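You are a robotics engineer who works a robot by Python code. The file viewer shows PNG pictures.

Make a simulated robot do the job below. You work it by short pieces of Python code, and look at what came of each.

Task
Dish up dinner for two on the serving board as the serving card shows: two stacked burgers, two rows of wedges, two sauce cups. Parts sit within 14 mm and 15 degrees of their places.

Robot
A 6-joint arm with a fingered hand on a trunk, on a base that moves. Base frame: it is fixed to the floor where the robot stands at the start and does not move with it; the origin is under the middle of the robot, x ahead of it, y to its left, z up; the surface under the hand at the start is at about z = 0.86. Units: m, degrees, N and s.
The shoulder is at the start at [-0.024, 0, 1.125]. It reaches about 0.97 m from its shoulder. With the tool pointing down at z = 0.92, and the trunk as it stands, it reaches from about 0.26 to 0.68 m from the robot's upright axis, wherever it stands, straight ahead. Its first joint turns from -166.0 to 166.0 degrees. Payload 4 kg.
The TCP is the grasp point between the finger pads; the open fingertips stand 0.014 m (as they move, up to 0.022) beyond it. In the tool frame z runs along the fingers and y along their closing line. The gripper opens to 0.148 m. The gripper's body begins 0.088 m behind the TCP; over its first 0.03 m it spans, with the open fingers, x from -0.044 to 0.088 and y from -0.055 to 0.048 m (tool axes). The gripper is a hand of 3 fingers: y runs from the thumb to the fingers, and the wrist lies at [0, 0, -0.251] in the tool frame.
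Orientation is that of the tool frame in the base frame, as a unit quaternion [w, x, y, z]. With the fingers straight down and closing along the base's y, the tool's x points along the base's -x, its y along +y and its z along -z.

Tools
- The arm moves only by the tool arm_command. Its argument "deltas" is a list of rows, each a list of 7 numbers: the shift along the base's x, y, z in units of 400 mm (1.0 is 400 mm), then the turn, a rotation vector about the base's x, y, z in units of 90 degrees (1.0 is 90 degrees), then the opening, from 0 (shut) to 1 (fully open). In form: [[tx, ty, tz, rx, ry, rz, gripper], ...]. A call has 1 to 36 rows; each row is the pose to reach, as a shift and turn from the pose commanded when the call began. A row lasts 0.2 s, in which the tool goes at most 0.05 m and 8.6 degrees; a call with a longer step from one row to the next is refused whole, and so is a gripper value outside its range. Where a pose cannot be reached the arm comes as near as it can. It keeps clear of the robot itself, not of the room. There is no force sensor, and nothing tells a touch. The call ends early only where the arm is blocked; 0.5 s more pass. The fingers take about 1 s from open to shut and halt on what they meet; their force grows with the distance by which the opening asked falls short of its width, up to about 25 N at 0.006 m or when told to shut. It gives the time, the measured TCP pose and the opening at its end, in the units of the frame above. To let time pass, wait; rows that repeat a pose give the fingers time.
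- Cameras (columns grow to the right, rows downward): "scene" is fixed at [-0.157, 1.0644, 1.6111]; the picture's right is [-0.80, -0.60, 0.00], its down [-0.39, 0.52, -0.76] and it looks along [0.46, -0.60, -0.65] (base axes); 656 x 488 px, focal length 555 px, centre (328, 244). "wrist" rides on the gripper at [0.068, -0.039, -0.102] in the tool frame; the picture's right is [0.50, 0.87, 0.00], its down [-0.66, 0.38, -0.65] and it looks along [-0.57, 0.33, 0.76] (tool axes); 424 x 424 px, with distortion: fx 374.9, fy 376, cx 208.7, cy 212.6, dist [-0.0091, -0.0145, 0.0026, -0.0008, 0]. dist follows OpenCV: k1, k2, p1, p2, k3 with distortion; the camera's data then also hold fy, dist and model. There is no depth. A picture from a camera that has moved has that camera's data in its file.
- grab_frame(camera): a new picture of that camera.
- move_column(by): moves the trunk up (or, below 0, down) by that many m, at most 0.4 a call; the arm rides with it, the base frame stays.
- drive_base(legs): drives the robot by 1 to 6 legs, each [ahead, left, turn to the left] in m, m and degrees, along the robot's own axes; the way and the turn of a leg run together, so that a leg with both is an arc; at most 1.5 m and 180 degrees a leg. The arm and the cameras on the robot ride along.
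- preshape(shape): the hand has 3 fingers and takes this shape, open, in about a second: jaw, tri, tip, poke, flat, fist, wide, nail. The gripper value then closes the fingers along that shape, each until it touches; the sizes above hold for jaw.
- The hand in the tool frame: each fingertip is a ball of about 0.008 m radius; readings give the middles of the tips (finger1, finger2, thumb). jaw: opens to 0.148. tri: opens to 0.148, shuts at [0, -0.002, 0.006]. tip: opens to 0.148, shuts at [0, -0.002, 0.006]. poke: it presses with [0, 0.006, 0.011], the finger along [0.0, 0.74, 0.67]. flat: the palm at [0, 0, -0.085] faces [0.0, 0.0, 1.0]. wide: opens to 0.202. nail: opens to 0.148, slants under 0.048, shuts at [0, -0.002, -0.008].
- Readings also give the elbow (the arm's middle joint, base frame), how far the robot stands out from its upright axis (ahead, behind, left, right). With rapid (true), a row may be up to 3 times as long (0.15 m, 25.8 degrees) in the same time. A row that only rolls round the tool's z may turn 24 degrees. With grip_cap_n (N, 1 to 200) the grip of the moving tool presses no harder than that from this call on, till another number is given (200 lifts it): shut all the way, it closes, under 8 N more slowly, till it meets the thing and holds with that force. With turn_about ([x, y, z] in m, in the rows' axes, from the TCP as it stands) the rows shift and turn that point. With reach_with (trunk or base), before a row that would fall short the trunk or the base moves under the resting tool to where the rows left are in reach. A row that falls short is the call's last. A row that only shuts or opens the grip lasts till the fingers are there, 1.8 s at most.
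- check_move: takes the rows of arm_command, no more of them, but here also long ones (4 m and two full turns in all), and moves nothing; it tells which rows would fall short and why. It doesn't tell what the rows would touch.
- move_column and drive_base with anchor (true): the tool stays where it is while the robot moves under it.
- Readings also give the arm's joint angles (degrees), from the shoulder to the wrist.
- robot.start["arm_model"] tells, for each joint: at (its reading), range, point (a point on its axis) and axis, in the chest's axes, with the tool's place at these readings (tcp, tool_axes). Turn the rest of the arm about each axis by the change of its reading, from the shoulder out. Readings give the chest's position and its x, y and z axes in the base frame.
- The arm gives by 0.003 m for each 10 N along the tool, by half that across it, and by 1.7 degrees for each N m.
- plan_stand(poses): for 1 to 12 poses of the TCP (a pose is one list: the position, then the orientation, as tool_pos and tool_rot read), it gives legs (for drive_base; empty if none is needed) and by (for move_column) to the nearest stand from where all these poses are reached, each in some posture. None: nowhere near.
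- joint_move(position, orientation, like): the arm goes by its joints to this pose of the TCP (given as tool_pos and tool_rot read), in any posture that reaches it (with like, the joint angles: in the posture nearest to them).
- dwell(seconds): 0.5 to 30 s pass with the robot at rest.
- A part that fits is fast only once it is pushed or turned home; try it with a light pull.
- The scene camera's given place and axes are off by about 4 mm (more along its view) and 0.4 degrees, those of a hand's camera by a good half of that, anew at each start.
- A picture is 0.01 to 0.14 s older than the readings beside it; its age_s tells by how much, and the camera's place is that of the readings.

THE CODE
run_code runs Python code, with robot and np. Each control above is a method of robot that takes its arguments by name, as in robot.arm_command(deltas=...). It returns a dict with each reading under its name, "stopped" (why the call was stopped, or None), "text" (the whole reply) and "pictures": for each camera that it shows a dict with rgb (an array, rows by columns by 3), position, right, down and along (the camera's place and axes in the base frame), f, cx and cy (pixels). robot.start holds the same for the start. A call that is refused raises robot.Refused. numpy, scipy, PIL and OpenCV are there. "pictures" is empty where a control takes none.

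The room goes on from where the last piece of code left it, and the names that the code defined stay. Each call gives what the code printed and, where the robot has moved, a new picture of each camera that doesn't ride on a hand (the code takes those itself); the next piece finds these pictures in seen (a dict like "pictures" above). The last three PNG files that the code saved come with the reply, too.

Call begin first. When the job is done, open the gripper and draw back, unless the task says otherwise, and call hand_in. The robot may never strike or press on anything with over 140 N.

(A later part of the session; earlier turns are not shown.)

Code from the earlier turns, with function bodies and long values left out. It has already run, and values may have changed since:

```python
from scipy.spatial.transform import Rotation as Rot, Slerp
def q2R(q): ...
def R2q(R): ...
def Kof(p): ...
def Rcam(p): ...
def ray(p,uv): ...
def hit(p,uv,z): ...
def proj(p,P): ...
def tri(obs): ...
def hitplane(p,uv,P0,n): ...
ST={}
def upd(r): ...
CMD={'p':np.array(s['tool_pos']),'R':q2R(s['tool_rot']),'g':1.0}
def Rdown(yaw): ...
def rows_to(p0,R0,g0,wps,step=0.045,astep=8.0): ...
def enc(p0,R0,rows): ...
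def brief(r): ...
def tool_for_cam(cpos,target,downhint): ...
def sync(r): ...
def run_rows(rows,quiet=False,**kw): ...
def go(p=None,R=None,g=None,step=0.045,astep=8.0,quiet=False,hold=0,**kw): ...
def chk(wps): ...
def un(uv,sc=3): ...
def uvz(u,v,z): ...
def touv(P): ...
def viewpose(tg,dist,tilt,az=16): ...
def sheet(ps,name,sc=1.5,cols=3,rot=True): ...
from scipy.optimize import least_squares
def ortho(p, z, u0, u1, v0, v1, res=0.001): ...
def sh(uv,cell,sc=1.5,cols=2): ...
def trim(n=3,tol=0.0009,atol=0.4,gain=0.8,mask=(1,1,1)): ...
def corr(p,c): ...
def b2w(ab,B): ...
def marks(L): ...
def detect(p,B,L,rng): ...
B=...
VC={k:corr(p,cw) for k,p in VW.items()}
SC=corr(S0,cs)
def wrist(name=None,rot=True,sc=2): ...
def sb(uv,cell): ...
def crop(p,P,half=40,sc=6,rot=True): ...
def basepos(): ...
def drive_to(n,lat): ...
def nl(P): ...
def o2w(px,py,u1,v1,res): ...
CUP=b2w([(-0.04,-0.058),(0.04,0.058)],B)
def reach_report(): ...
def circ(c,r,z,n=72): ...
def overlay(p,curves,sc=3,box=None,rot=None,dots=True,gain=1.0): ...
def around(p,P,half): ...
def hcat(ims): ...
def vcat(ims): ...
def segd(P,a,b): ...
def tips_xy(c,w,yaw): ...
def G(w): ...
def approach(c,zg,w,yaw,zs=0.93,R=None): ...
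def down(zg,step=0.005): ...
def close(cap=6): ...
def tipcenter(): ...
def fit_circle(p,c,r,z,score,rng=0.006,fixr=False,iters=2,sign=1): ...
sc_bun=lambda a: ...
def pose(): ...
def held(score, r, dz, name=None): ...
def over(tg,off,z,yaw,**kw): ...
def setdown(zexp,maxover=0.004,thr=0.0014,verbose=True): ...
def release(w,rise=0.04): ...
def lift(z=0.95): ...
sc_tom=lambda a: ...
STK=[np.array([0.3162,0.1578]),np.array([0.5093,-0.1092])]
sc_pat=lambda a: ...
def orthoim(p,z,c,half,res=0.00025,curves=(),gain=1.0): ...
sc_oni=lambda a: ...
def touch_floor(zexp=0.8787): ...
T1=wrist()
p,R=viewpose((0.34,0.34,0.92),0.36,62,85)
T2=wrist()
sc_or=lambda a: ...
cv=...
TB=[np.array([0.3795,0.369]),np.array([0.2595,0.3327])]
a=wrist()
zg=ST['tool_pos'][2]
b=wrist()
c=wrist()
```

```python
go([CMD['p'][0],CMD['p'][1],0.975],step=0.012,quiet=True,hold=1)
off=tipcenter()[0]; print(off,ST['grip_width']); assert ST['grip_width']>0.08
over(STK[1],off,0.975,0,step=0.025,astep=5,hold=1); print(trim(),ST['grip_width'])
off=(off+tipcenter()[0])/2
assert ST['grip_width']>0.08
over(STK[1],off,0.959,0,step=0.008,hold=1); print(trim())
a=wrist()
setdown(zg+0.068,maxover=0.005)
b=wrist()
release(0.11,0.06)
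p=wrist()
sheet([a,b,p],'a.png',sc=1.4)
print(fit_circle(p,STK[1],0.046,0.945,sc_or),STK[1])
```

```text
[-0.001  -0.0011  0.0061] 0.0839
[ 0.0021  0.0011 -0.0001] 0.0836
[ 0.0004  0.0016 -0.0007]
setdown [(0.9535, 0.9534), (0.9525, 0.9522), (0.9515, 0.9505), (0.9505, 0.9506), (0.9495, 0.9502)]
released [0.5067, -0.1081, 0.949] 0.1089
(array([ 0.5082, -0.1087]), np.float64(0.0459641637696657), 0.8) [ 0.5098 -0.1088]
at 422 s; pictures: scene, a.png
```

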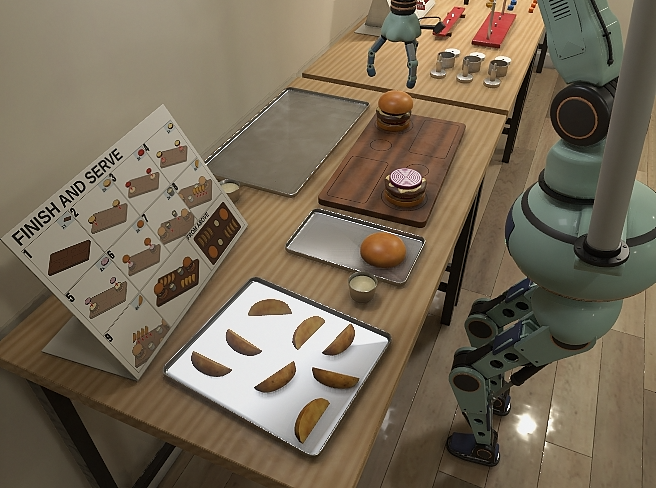

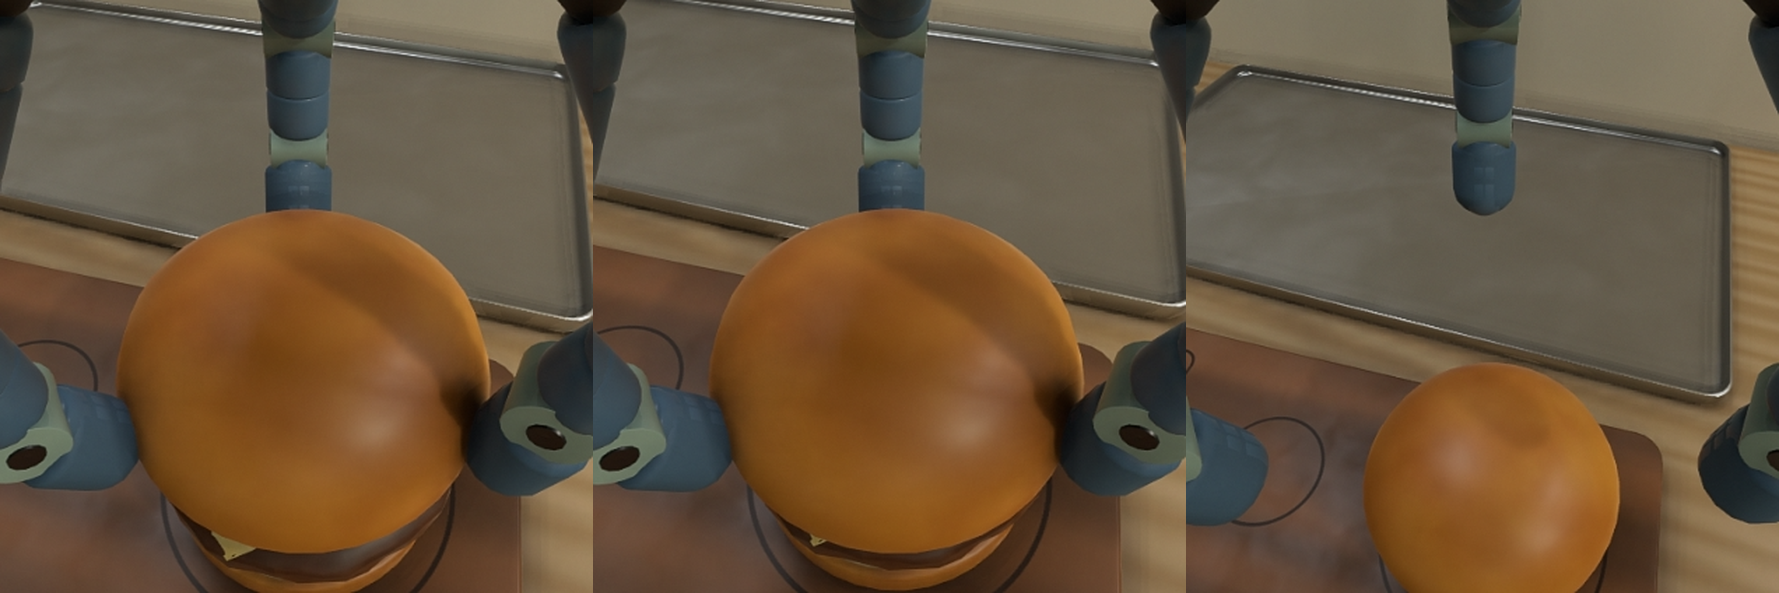

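```python
go([*TB[1],1.02],Rdown(-17),g=G(0.106),quiet=True)
go([*TB[1],0.96],quiet=True,hold=1); trim()
p=wrist(); print(fit_circle(p,TB[1],0.046,0.877,sc_or),TB[1])
approach(TB[1],0.882,0.106,-17,zs=0.94)
down(0.881); print(trim()); a=wrist()
close(6); zg=ST['tool_pos'][2]; b=wrist()
go(CMD['p']+[0,0,0.016],step=0.004,hold=1); print(ST['fingertips']); c=wrist()
sheet([a,b,c],'a.png',sc=1.4)
```

```text
(array([0.2608, 0.3329]), np.float64(0.04555695938379381), 0.7916666666666666) [0.2595 0.3327]
over [0.2592 0.3331 0.9043] 0.1071
down [-0.0007  0.0009 -0.0001] [0.2588, 0.3336, 0.8809] 0.1071 [[0.0527, 0.031, 0.0056], [-0.0529, 0.0296, 0.0057], [-0.0007, -0.0623, 0.006]]
[-0.0002  0.      0.0005]
closed [0.2594, 0.3327, 0.8817] 0.0853 [[0.041, 0.0233, 0.0062], [-0.0411, 0.0243, 0.0064], [-0.0002, -0.0538, 0.006]]
t=435.7 pos [0.2604, 0.331, 0.8976] rot [0.002, 0.149, 0.989, 0.001] w 0.0853 j [-41.0, 22.6, 0.0, 123.9, -10.7, 28.0, -9.3] stop None
[[0.041, 0.0233, 0.0062], [-0.0411, 0.0243, 0.0064], [-0.0002, -0.0538, 0.006]]
at 436 s; pictures: scene, a.png
```

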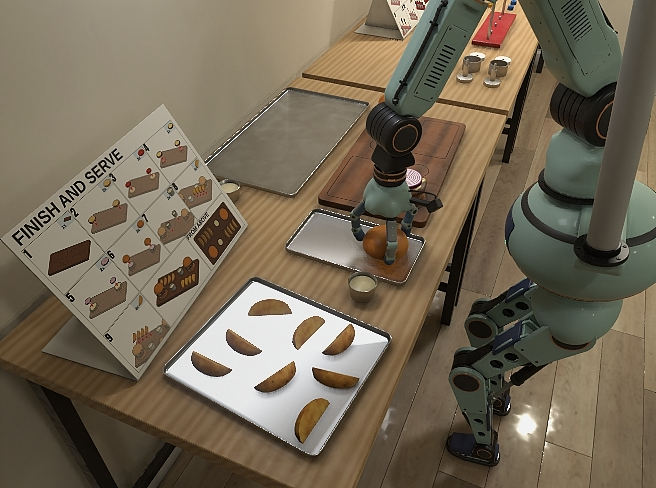

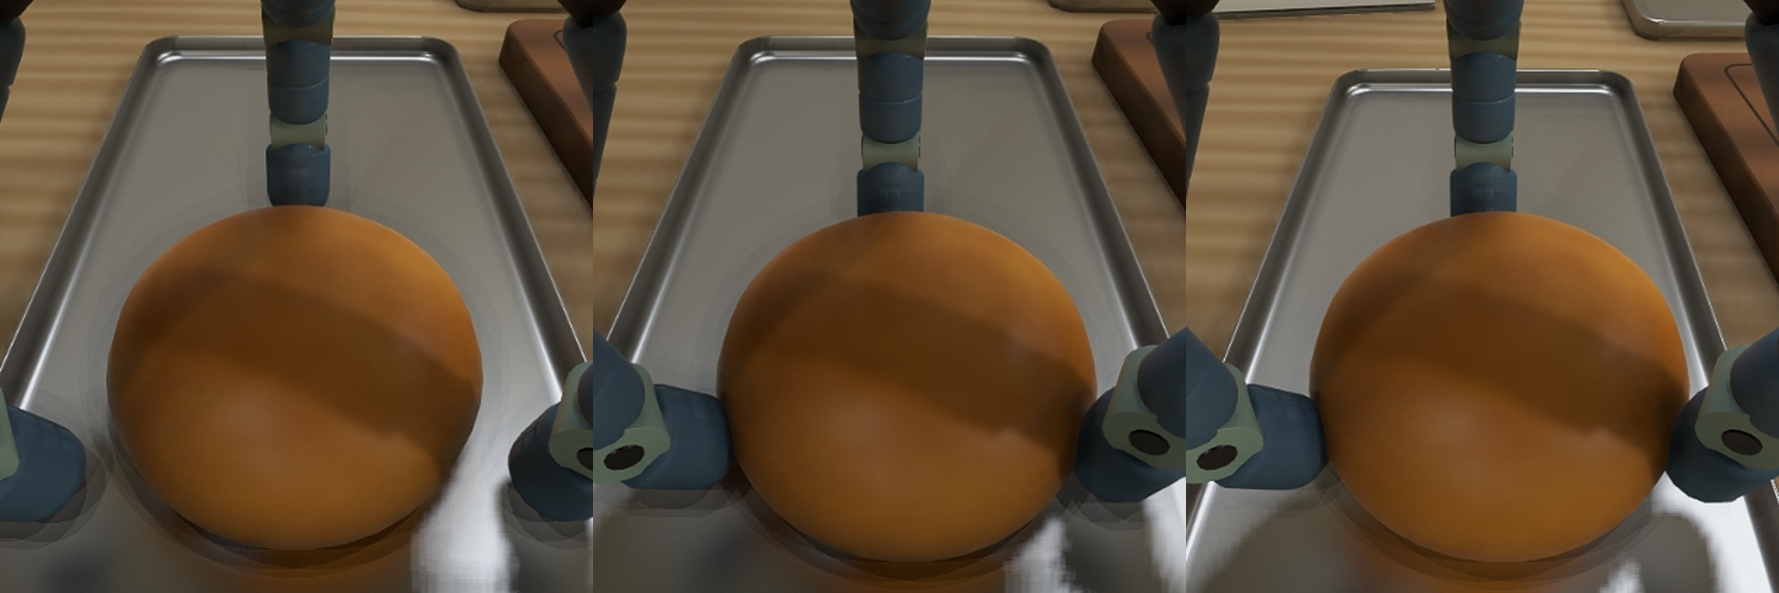

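```python
go([CMD['p'][0],CMD['p'][1],0.975],step=0.012,quiet=True,hold=1)
off=tipcenter()[0]; print(off,ST['grip_width']); assert ST['grip_width']>0.08
over(STK[0],off,0.975,-17,step=0.025,astep=5,hold=1); print(trim(),ST['grip_width'])
off=(off+tipcenter()[0])/2
assert ST['grip_width']>0.08
over(STK[0],off,0.958,-17,step=0.008,hold=1); print(trim())
a=wrist()
setdown(zg+0.068,maxover=0.005)
b=wrist()
release(0.11,0.06)
p=wrist()
sheet([a,b,p],'a.png',sc=1.4)
print(fit_circle(p,STK[0],0.046,0.945,sc_or),STK[0])
# cups
print(tri([(VC['buns'],sh((73,526),0)),(T2,un((1080-848,386),2)),(SC,np.array((726,567))/2)]))
go([0.26,0.36,1.03],Rdown(30),quiet=True)
go([0.22,0.40,0.98],quiet=True,hold=1); trim(); K1=wrist('b.png')
```

```text
[ 0.0003 -0.0038  0.0061] 0.085
[ 0.0012  0.0011 -0.0004] 0.0849
[ 0.0002 -0.0003 -0.0004]
setdown [(0.9527, 0.9527), (0.9517, 0.9519), (0.9507, 0.9501), (0.9497, 0.9502), (0.9487, 0.949), (0.9477, 0.9487)]
released [0.3168, 0.1605, 0.9481] 0.1097
(array([0.3168, 0.1568]), np.float64(0.045683544542395135), 0.782608695652174) [0.3162 0.1578]
(array([0.2274, 0.4531, 0.8944]), [array([ 2.1, -1. ]), array([ 0.2, -1.5]), array([-0.5, -0.8])])
at 456 s; pictures: scene, a.png, b.png
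```

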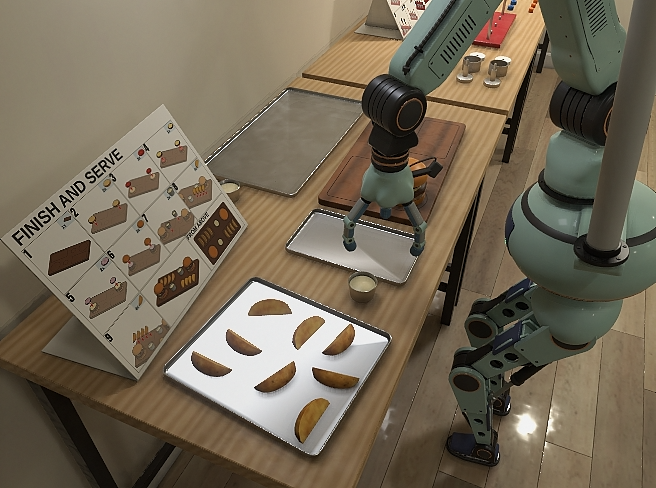

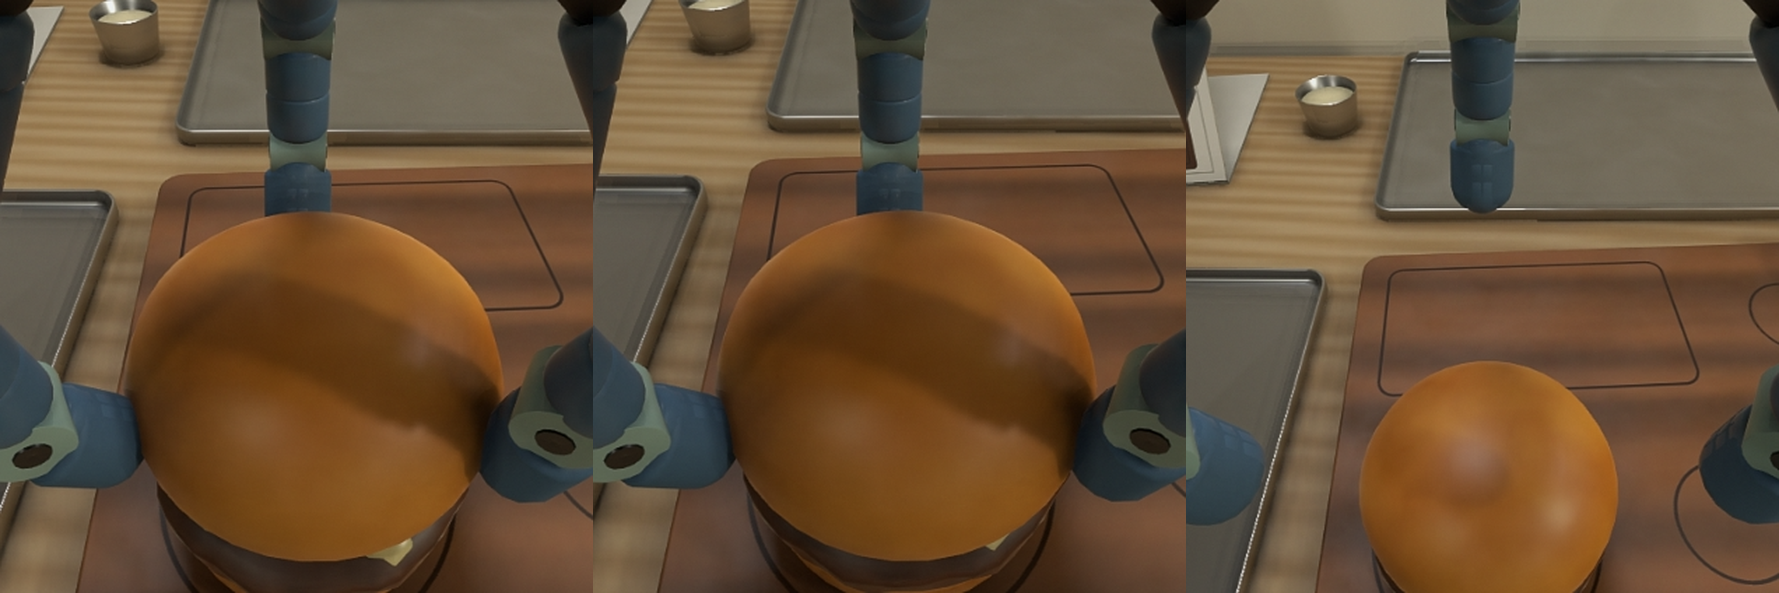

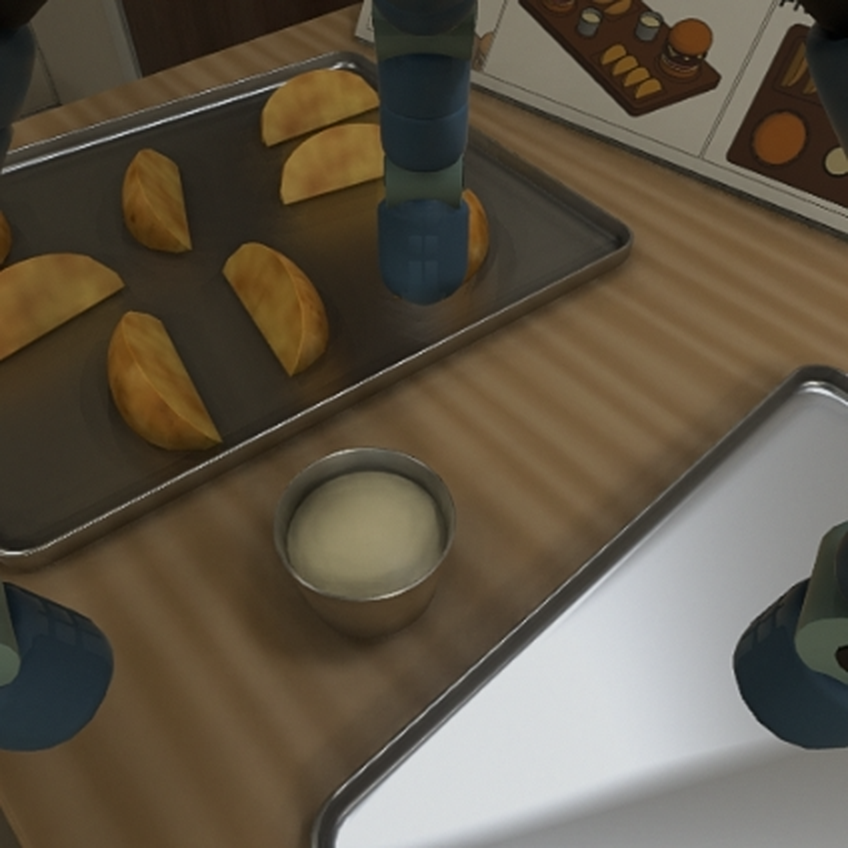

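```python
def fit_rim(obs,x0):
    def f(x):
        out=[]
        for p,pts in obs:
            X=hit(p,np.array(pts),x[2]).reshape(-1,3); out+=list(np.linalg.norm(X[:,:2]-x[:2],axis=1)-x[3])
        return np.array(out)*1000
    s=least_squares(f,x0,x_scale=0.001); return s.x,np.round(s.fun,1)
obs=[(K1,[un(u,2) for u in [(275,522),(365,448),(456,520),(365,600),(300,470),(430,468),(300,578),(432,576)]]),
     (VC['buns'],[sh(u,0) for u in [(23,527),(76,474),(124,522),(70,579)]]),
     (T2,[un((u[0]-848,u[1]),2) for u in [(1036,388),(1080,368),(1123,384),(1080,407)]])]
x,e=fit_rim(obs,[0.227,0.453,0.9,0.026]); print(x,e); C1c=x
overlay(K1,[circ(x,x[3],x[2]),circ(x,0.021,0.86)],sc=6,box=around(K1,(x[0],x[1],0.885),70),gain=1.4).save('a.png')
orthoim(VC['buns'],0.875,x,0.1,res=0.0003,curves=[circ(x,x[3],0)]+[circ(t,0.009,0,24) for t in tips_xy(x,0.068,-17)]).save('b.png')
```

```text
[0.2294 0.4514 0.8973 0.0269] [-0.4  0.3 -0.2 -1.1  1.2  0.2 -1.3 -0.  -0.7 -0.4  1.  -0.3  0.5  1.1 -2.   2.2]
at 456 s; pictures: a.png, b.png
```

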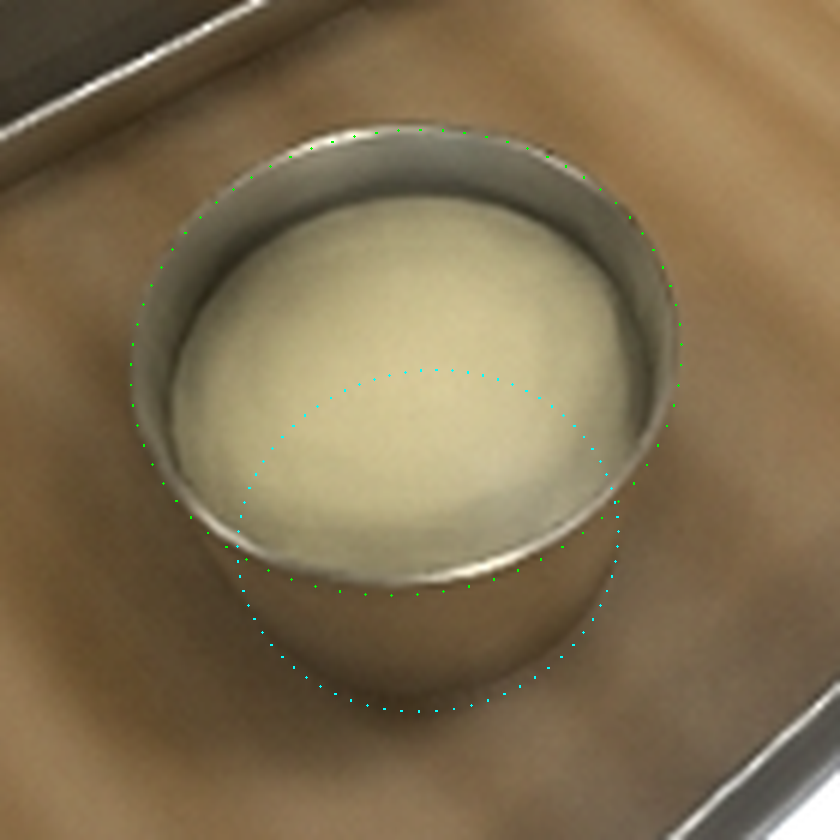

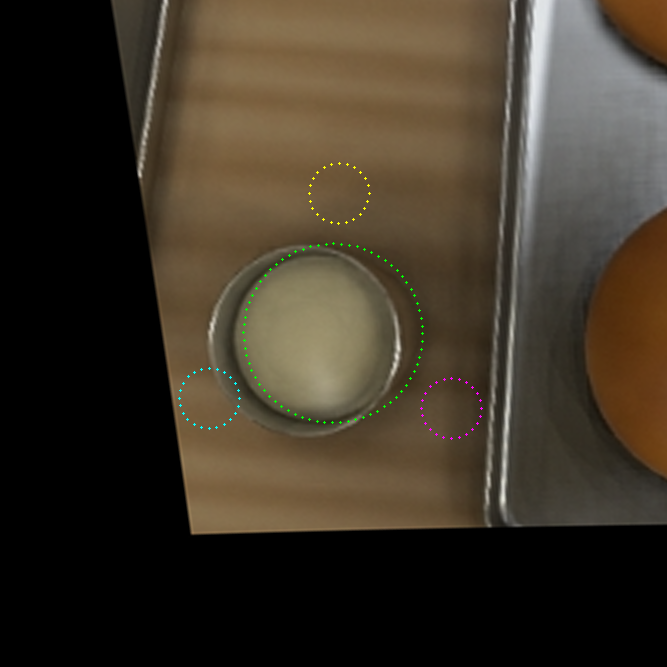

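```python
c=np.array([0.2295,0.452])
print(chk([((*c,0.95),Rdown(-17)),((*c,0.89),Rdown(-17))]))
approach(c,0.905,0.072,-17,zs=0.95)
a0=wrist(); overlay(a0,[circ(c,0.0265,0.898)],sc=2).save('b.png')
down(0.8915); print(trim()); a=wrist()
sheet([a],'a.png',sc=2)
```

```text
every row is in reach
over [0.2298 0.4518 0.9272] 0.0714
down [-0.0012 -0.0012 -0.0006] [0.2283, 0.4508, 0.8909] 0.0714 [[0.0373, 0.0218, 0.0052], [-0.0377, 0.0214, 0.0066], [0.0004, -0.0433, 0.006]]
[-0.0004  0.0003  0.0005]
at 465 s; pictures: scene, b.png, a.png
```

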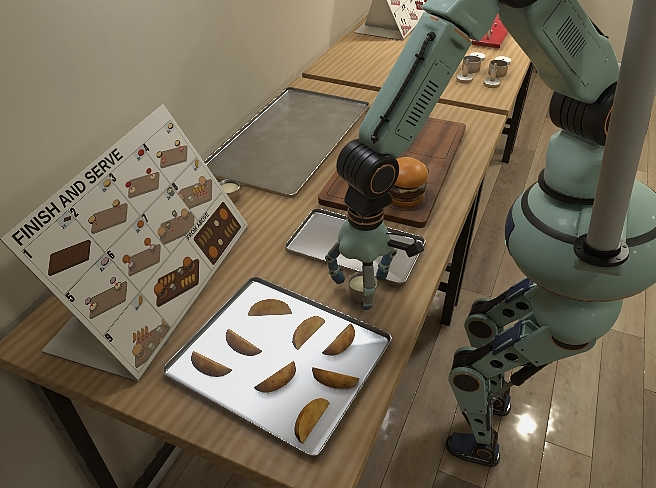

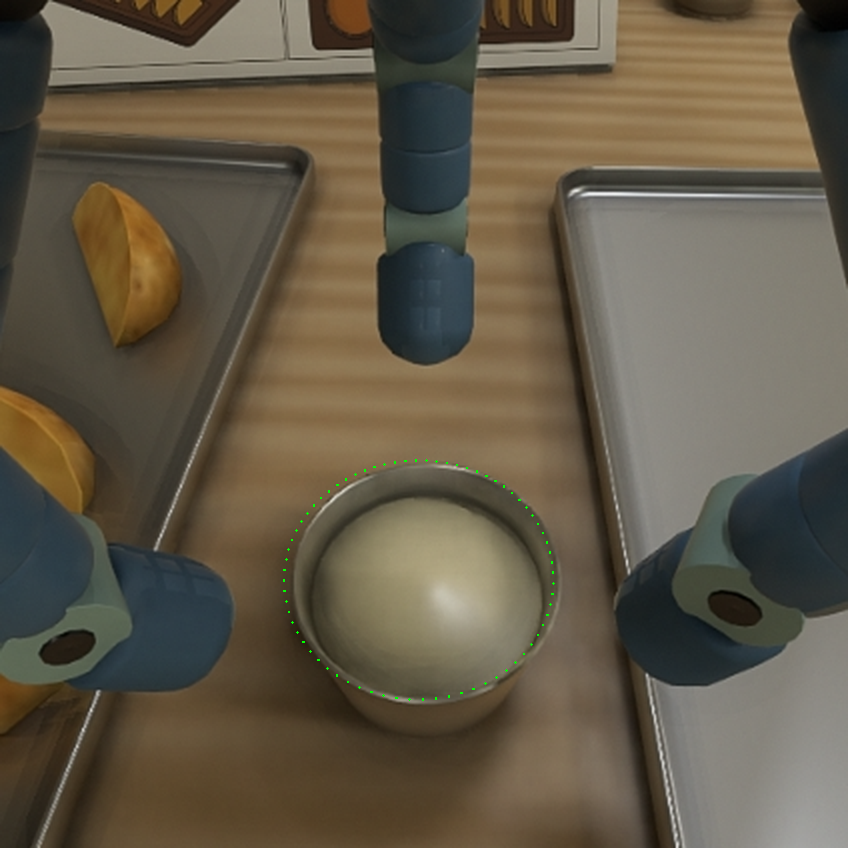

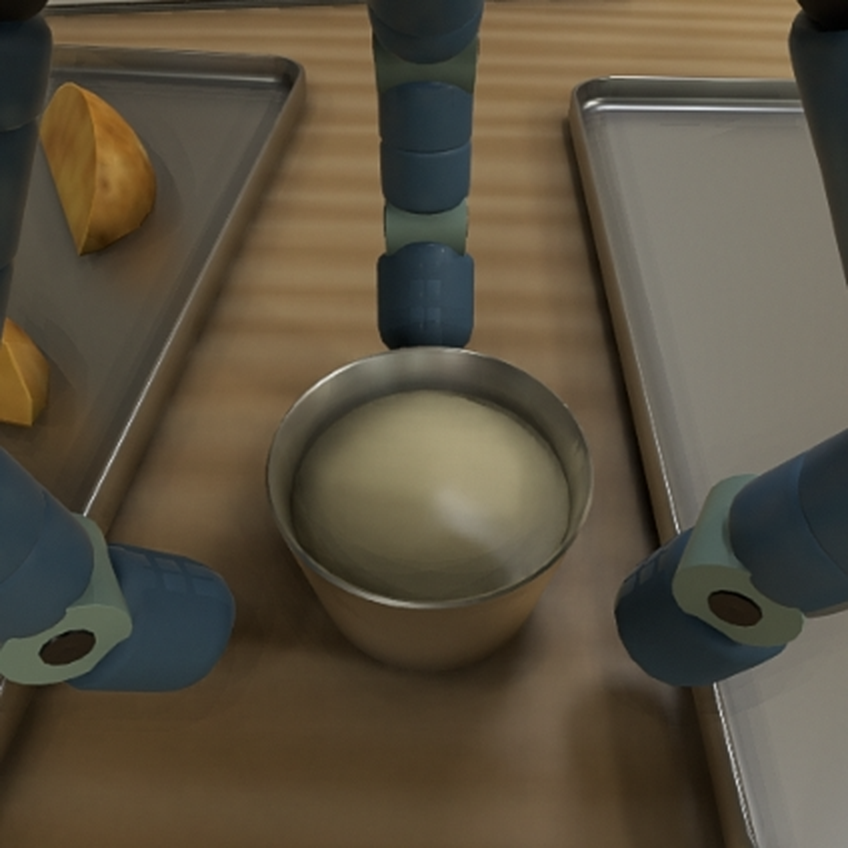

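```python
close(5); zg=ST['tool_pos'][2]; b=wrist()
go(CMD['p']+[0,0,0.016],step=0.004,hold=1); print(ST['fingertips'],tipcenter()); c=wrist()
tp,R=pose(); cc=tp+R.apply(tipcenter()[0])
hcat([overlay(b,[],sc=2),overlay(c,[circ(cc,0.0265,tp[2]+0.898-zg),circ(cc,0.02,tp[2]+0.86-zg)],sc=2)]).save('a.png')
```

```text
closed [0.2292, 0.4523, 0.8919] 0.046 [[0.0263, 0.0154, 0.0063], [-0.0284, 0.016, 0.0061], [0.0004, -0.031, 0.005]]
t=467.9 pos [0.2289, 0.4517, 0.9077] rot [-0.001, 0.146, 0.989, -0.001] w 0.046 j [-52.2, 31.4, 0.0, 105.5, -9.4, 39.0, -0.6] stop None
[[0.0263, 0.0154, 0.0063], [-0.0284, 0.016, 0.0061], [0.0004, -0.031, 0.005]] (array([-0.0012,  0.0003,  0.0058]), np.float64(0.03137380384391521))
at 468 s; pictures: scene, a.png
```

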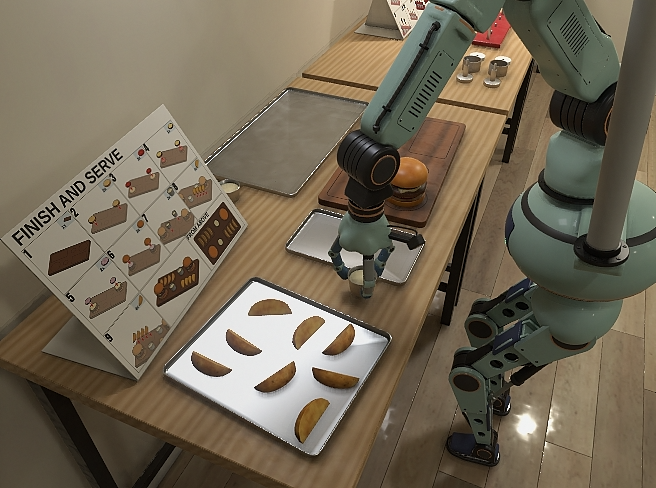

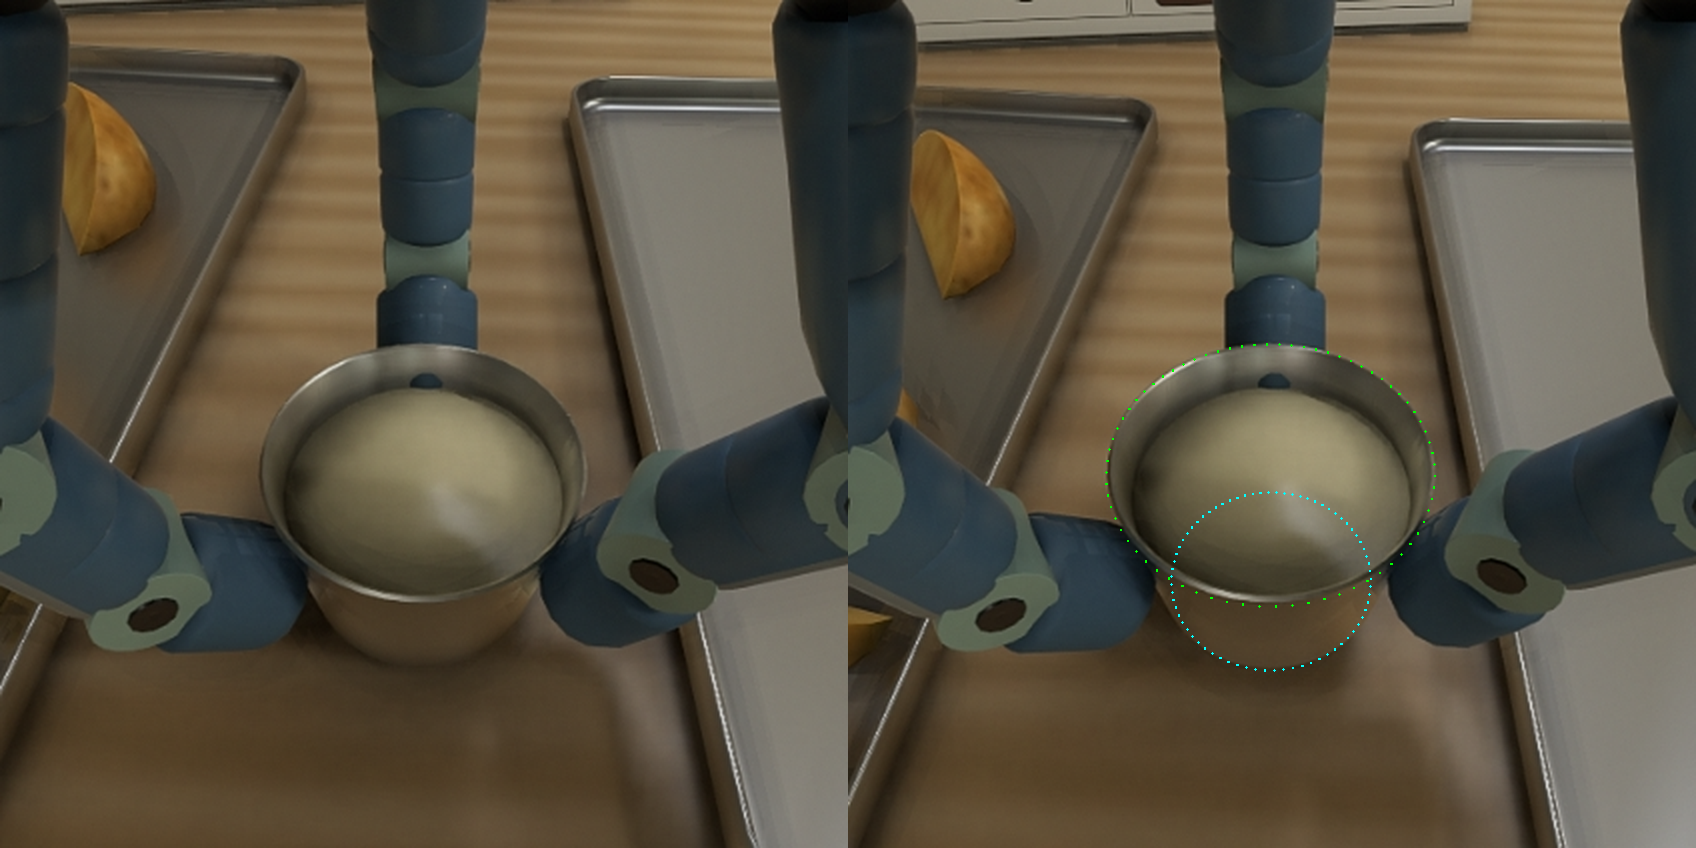

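```python
def smooth(p,R=None,g=None,vmax=0.028,amax=6.0,hold=1,quiet=True,**kw):
    p0,R0,g0=CMD['p'],CMD['R'],CMD['g']; p=np.array(p,float); R=R0 if R is None else R; g=g0 if g is None else g
    dv=(R*R0.inv()).as_rotvec()
    n=max(2,int(np.ceil(1.57*max(np.linalg.norm(p-p0)/vmax,np.degrees(np.linalg.norm(dv))/amax))))
    rows=[]
    for i in range(1,n+1):
        t=0.5-0.5*np.cos(np.pi*i/n); rows.append((p0+(p-p0)*t,Rot.from_rotvec(dv*t)*R0,g0+(g-g0)*t))
    return run_rows(rows+[rows[-1]]*hold,quiet,**kw)
off=tipcenter()[0]; R=Rdown(15); tg=CUP[0][:2]-R.apply(off)[:2]
print(chk([((*tg,1.02),R),((*tg,0.905),R)]))
smooth([*CMD['p'][:2],1.02],vmax=0.02)
smooth([*tg,1.02],R); print(trim(),ST['grip_width'])
a=wrist()
smooth([*tg,0.95],vmax=0.014); print(trim())
b=wrist()
hcat([overlay(a,[circ(CUP[0],0.027,B[3])],sc=2),overlay(b,[circ(CUP[0],0.027,B[3])],sc=2)]).save('a.png')
```

```text
every row is in reach
[ 0.0004  0.0012 -0.0002] 0.0477
[-0.0007  0.0013 -0.0001]
at 481 s; pictures: scene, a.png
```

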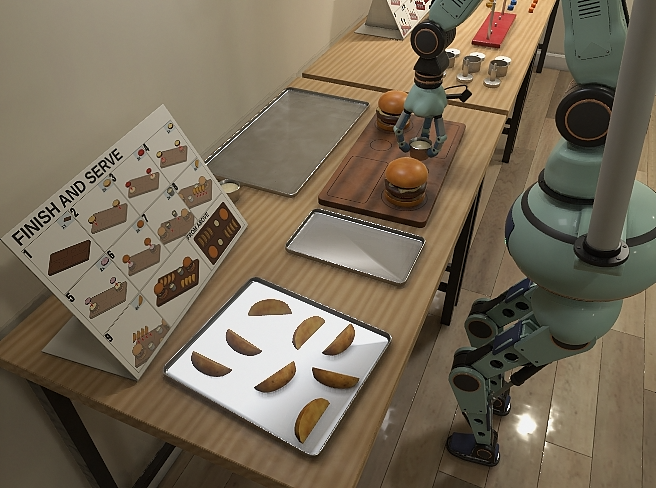

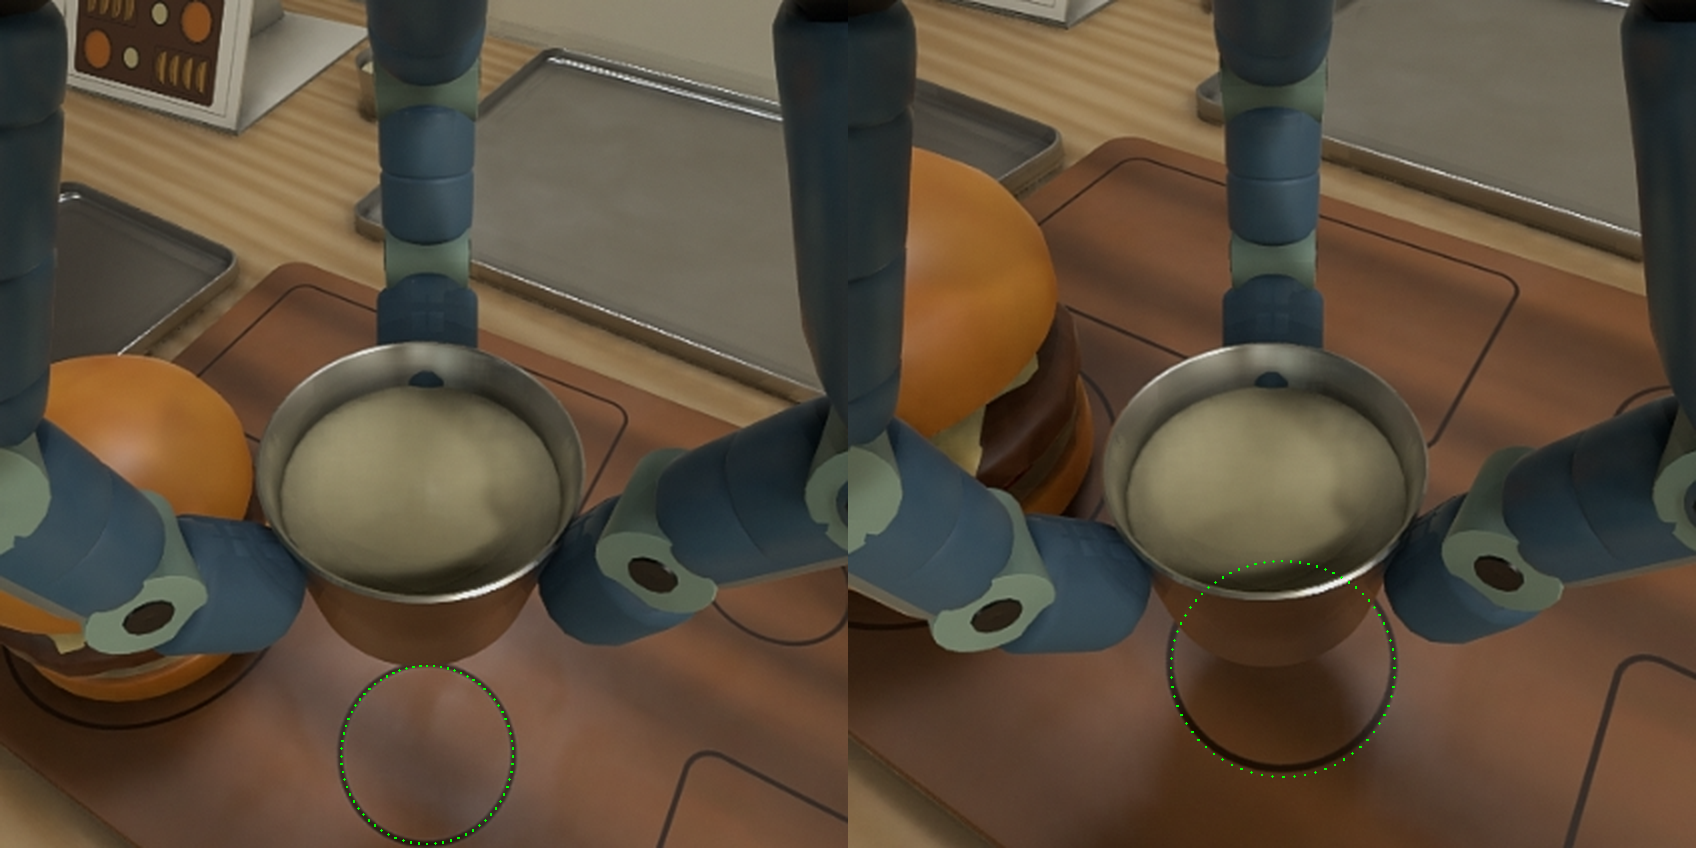

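```python
smooth([*tg,0.917],vmax=0.01); print(trim())
setdown(zg+0.0178,maxover=0.004)
b=wrist()
release(0.068,0.095)
p=wrist()
hcat([overlay(b,[circ(CUP[0],0.027,B[3])],sc=2),overlay(p,[circ(CUP[0],0.027,B[3]),circ(CUP[0],0.0265,B[3]+0.038)],sc=2)]).save('a.png')
```

```text
[-0.0009 -0.0004 -0.0001]
setdown [(0.9127, 0.913), (0.9117, 0.9149), (0.9107, 0.9114), (0.9097, 0.9115)]
released [0.3445, 0.0455, 0.9116] 0.0673
at 490 s; pictures: scene, a.png
```

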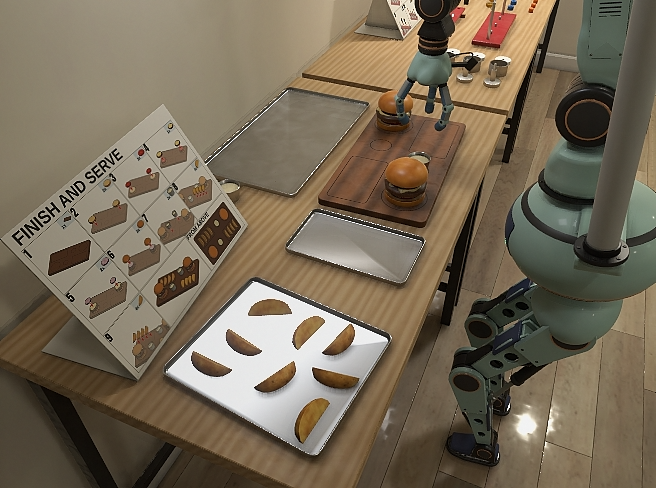

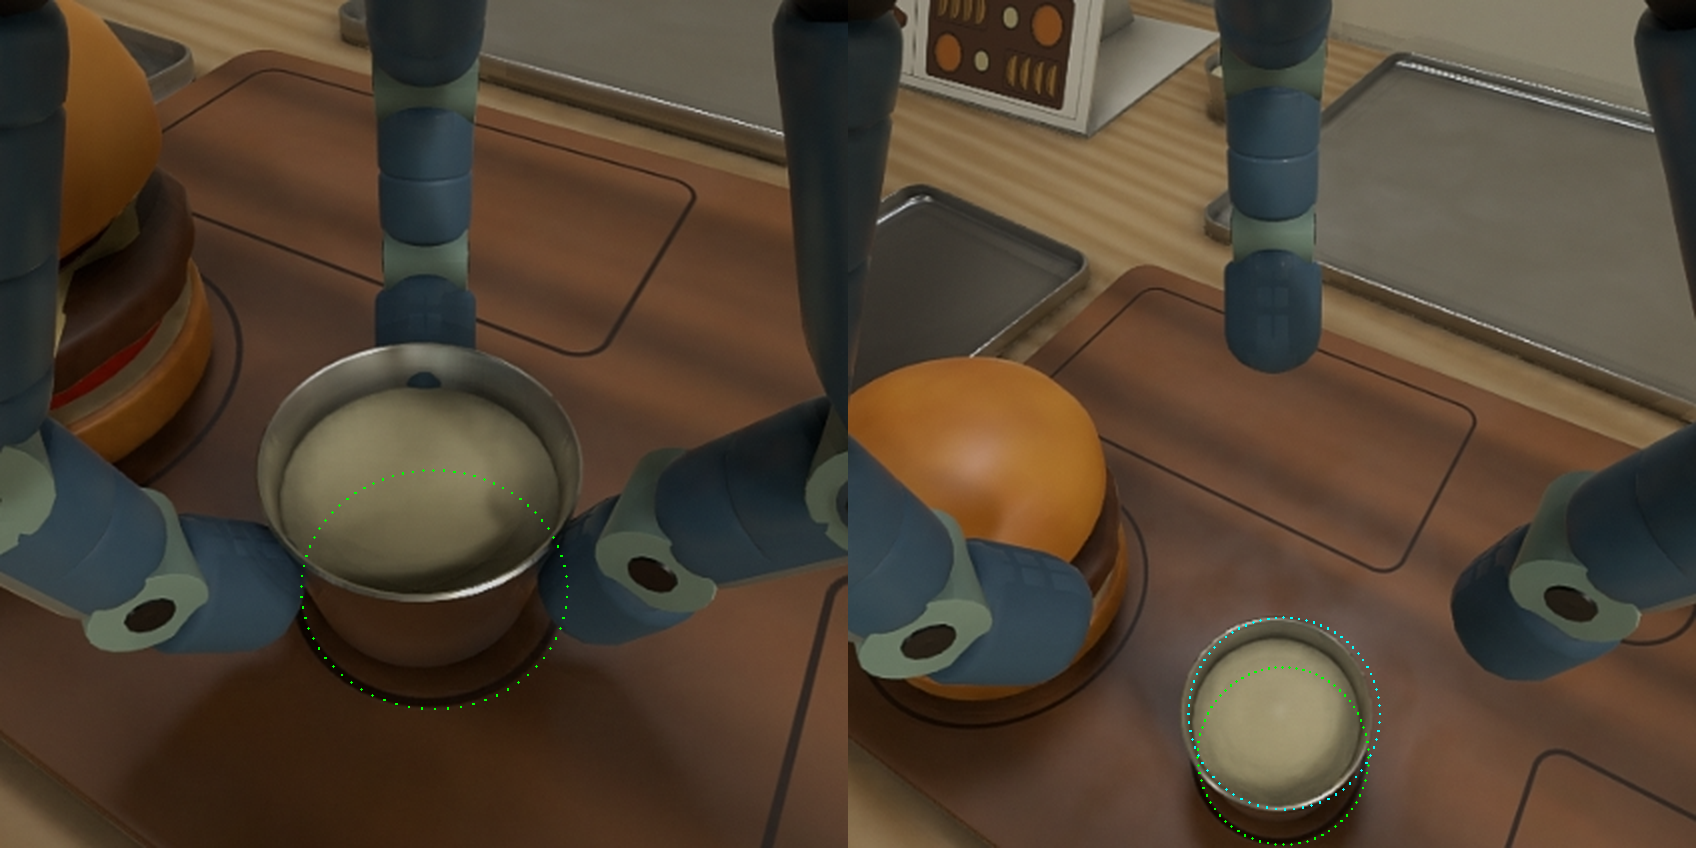

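```python
go([0.44,0.08,1.05],Rdown(10),g=1,quiet=True)
r=drive_to(0.075,0.06)
go([0.54,0.30,1.0],Rdown(10),quiet=True,hold=1); trim(); K2=wrist()
go([0.62,0.28,0.99],Rdown(55),quiet=True,hold=1); trim(); K3=wrist()
sheet([K2,K3],'a.png',sc=2)
```

```text
t=492.7 pos [0.4583, 0.1463, 1.0489] rot [0.001, -0.086, 0.996, 0.0] w 0.1469 j [2.7, 6.6, 0.0, 112.8, 0.5, 52.9, -89.7] stop None
base (np.float64(0.0728), np.float64(0.0552), 13.3) [-0.275, 0.042] [0.0082, 0.0586, 1.1291]
at 499 s; pictures: scene, a.png
```

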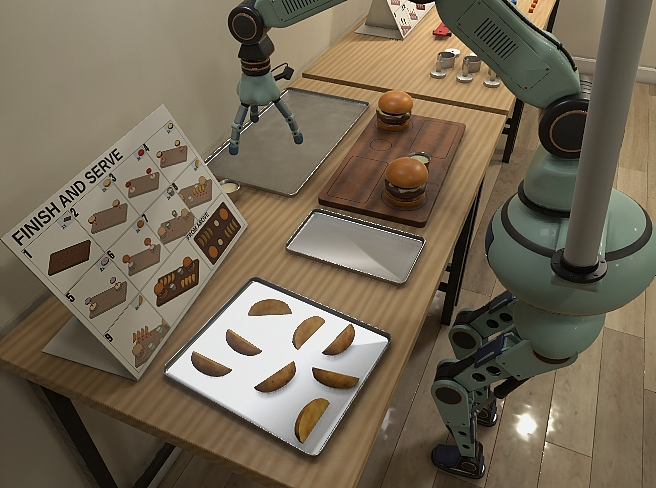

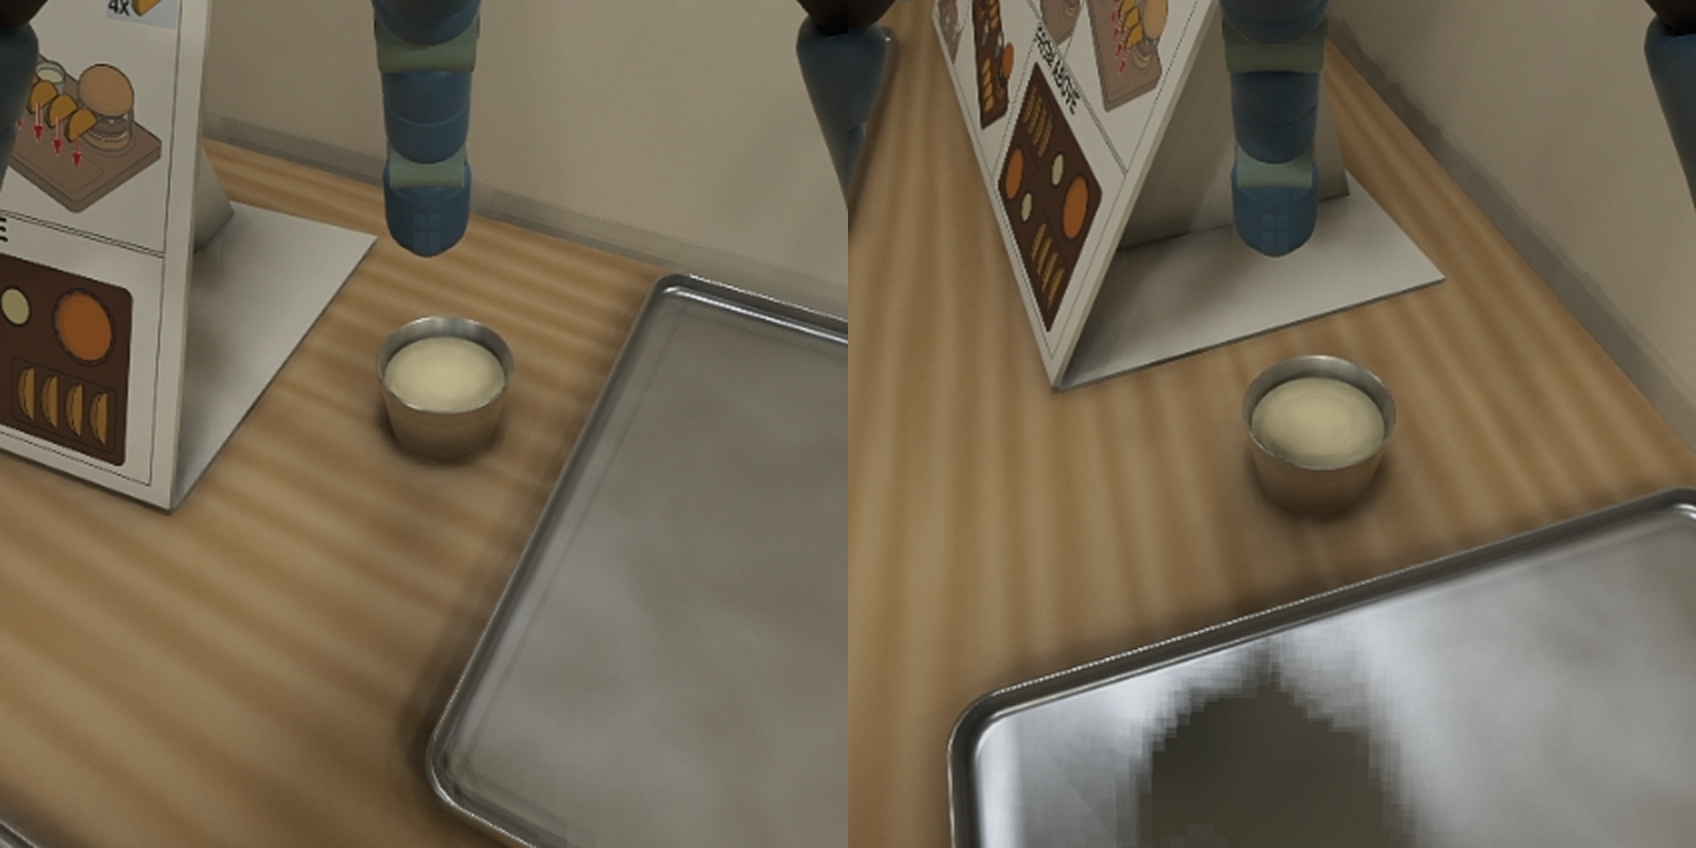

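```python
def k3(u): return un((u[0]-848,u[1]),2)
obs=[(K2,[un(u,2) for u in [(377,362),(444,316),(514,366),(444,413)]]),(K3,[k3(u) for u in [(1243,410),(1319,355),(1396,412),(1318,469)]])]
x,e=fit_rim(obs,[0.635,0.38,0.898,0.026]); print(x,e); C2c=x
a=hit(K2,un((171,512),2),0.861); b=hit(K2,un((378,237),2),0.861); print(a,b,hit(K3,k3((1059,390)),0.861),hit(K3,k3((1444,280)),0.861))
e=(b-a)/np.linalg.norm(b-a); nn=np.array([-e[1],e[0],0]); print('edge yaw',np.degrees(np.arctan2(e[1],e[0])),'dist',(a-np.r_[x[:2],0.861])@nn)
print(hitplane(K3,k3((1222,0)),a,nn),hitplane(SC,np.array((326,208))/2,a,nn))
print(chk([((*x[:2],0.96),Rdown(17)),((*x[:2],0.89),Rdown(17))]))
```

```text
[0.6458 0.3787 0.8975 0.0267] [-0.3 -0.3  0.   0.2  0.   0.4  0.2 -0.2]
[0.543  0.4304 0.861 ] [0.726  0.4896 0.861 ] [0.543  0.4311 0.861 ] [0.7237 0.4899 0.861 ]
edge yaw 17.920534845160763 dist 0.08082428878954755
[0.6201 0.4553 1.0033] [0.6817 0.4753 1.1224]
every row is in reach
at 499 s; pictures: scene
```

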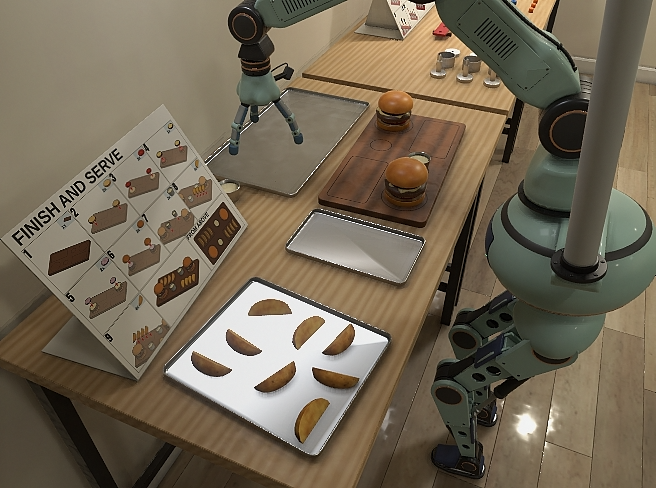

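```python
c=C2c[:2].copy()
go([0.64,0.31,0.96],Rdown(18),g=G(0.07),quiet=True,hold=1)
go([c[0],c[1],0.945],step=0.015,quiet=True,hold=1)
approach(c,0.905,0.07,18,zs=0.94)
a0=wrist()
down(0.8915); print(trim()); a=wrist()
hcat([overlay(a0,[circ(c,0.0265,0.898)],sc=2),overlay(a,[circ(c,0.0265,0.898)],sc=2)]).save('a.png')
```

```text
over [0.6441 0.3785 0.9266] 0.0695
down [-0.0008 -0.0006  0.0011] [0.645, 0.3781, 0.8926] 0.0695 [[0.0373, 0.0227, 0.0057], [-0.0374, 0.0208, 0.0062], [0.0002, -0.0431, 0.0065]]
[-0.0006  0.0012  0.0004]
at 511 s; pictures: scene, a.png
```

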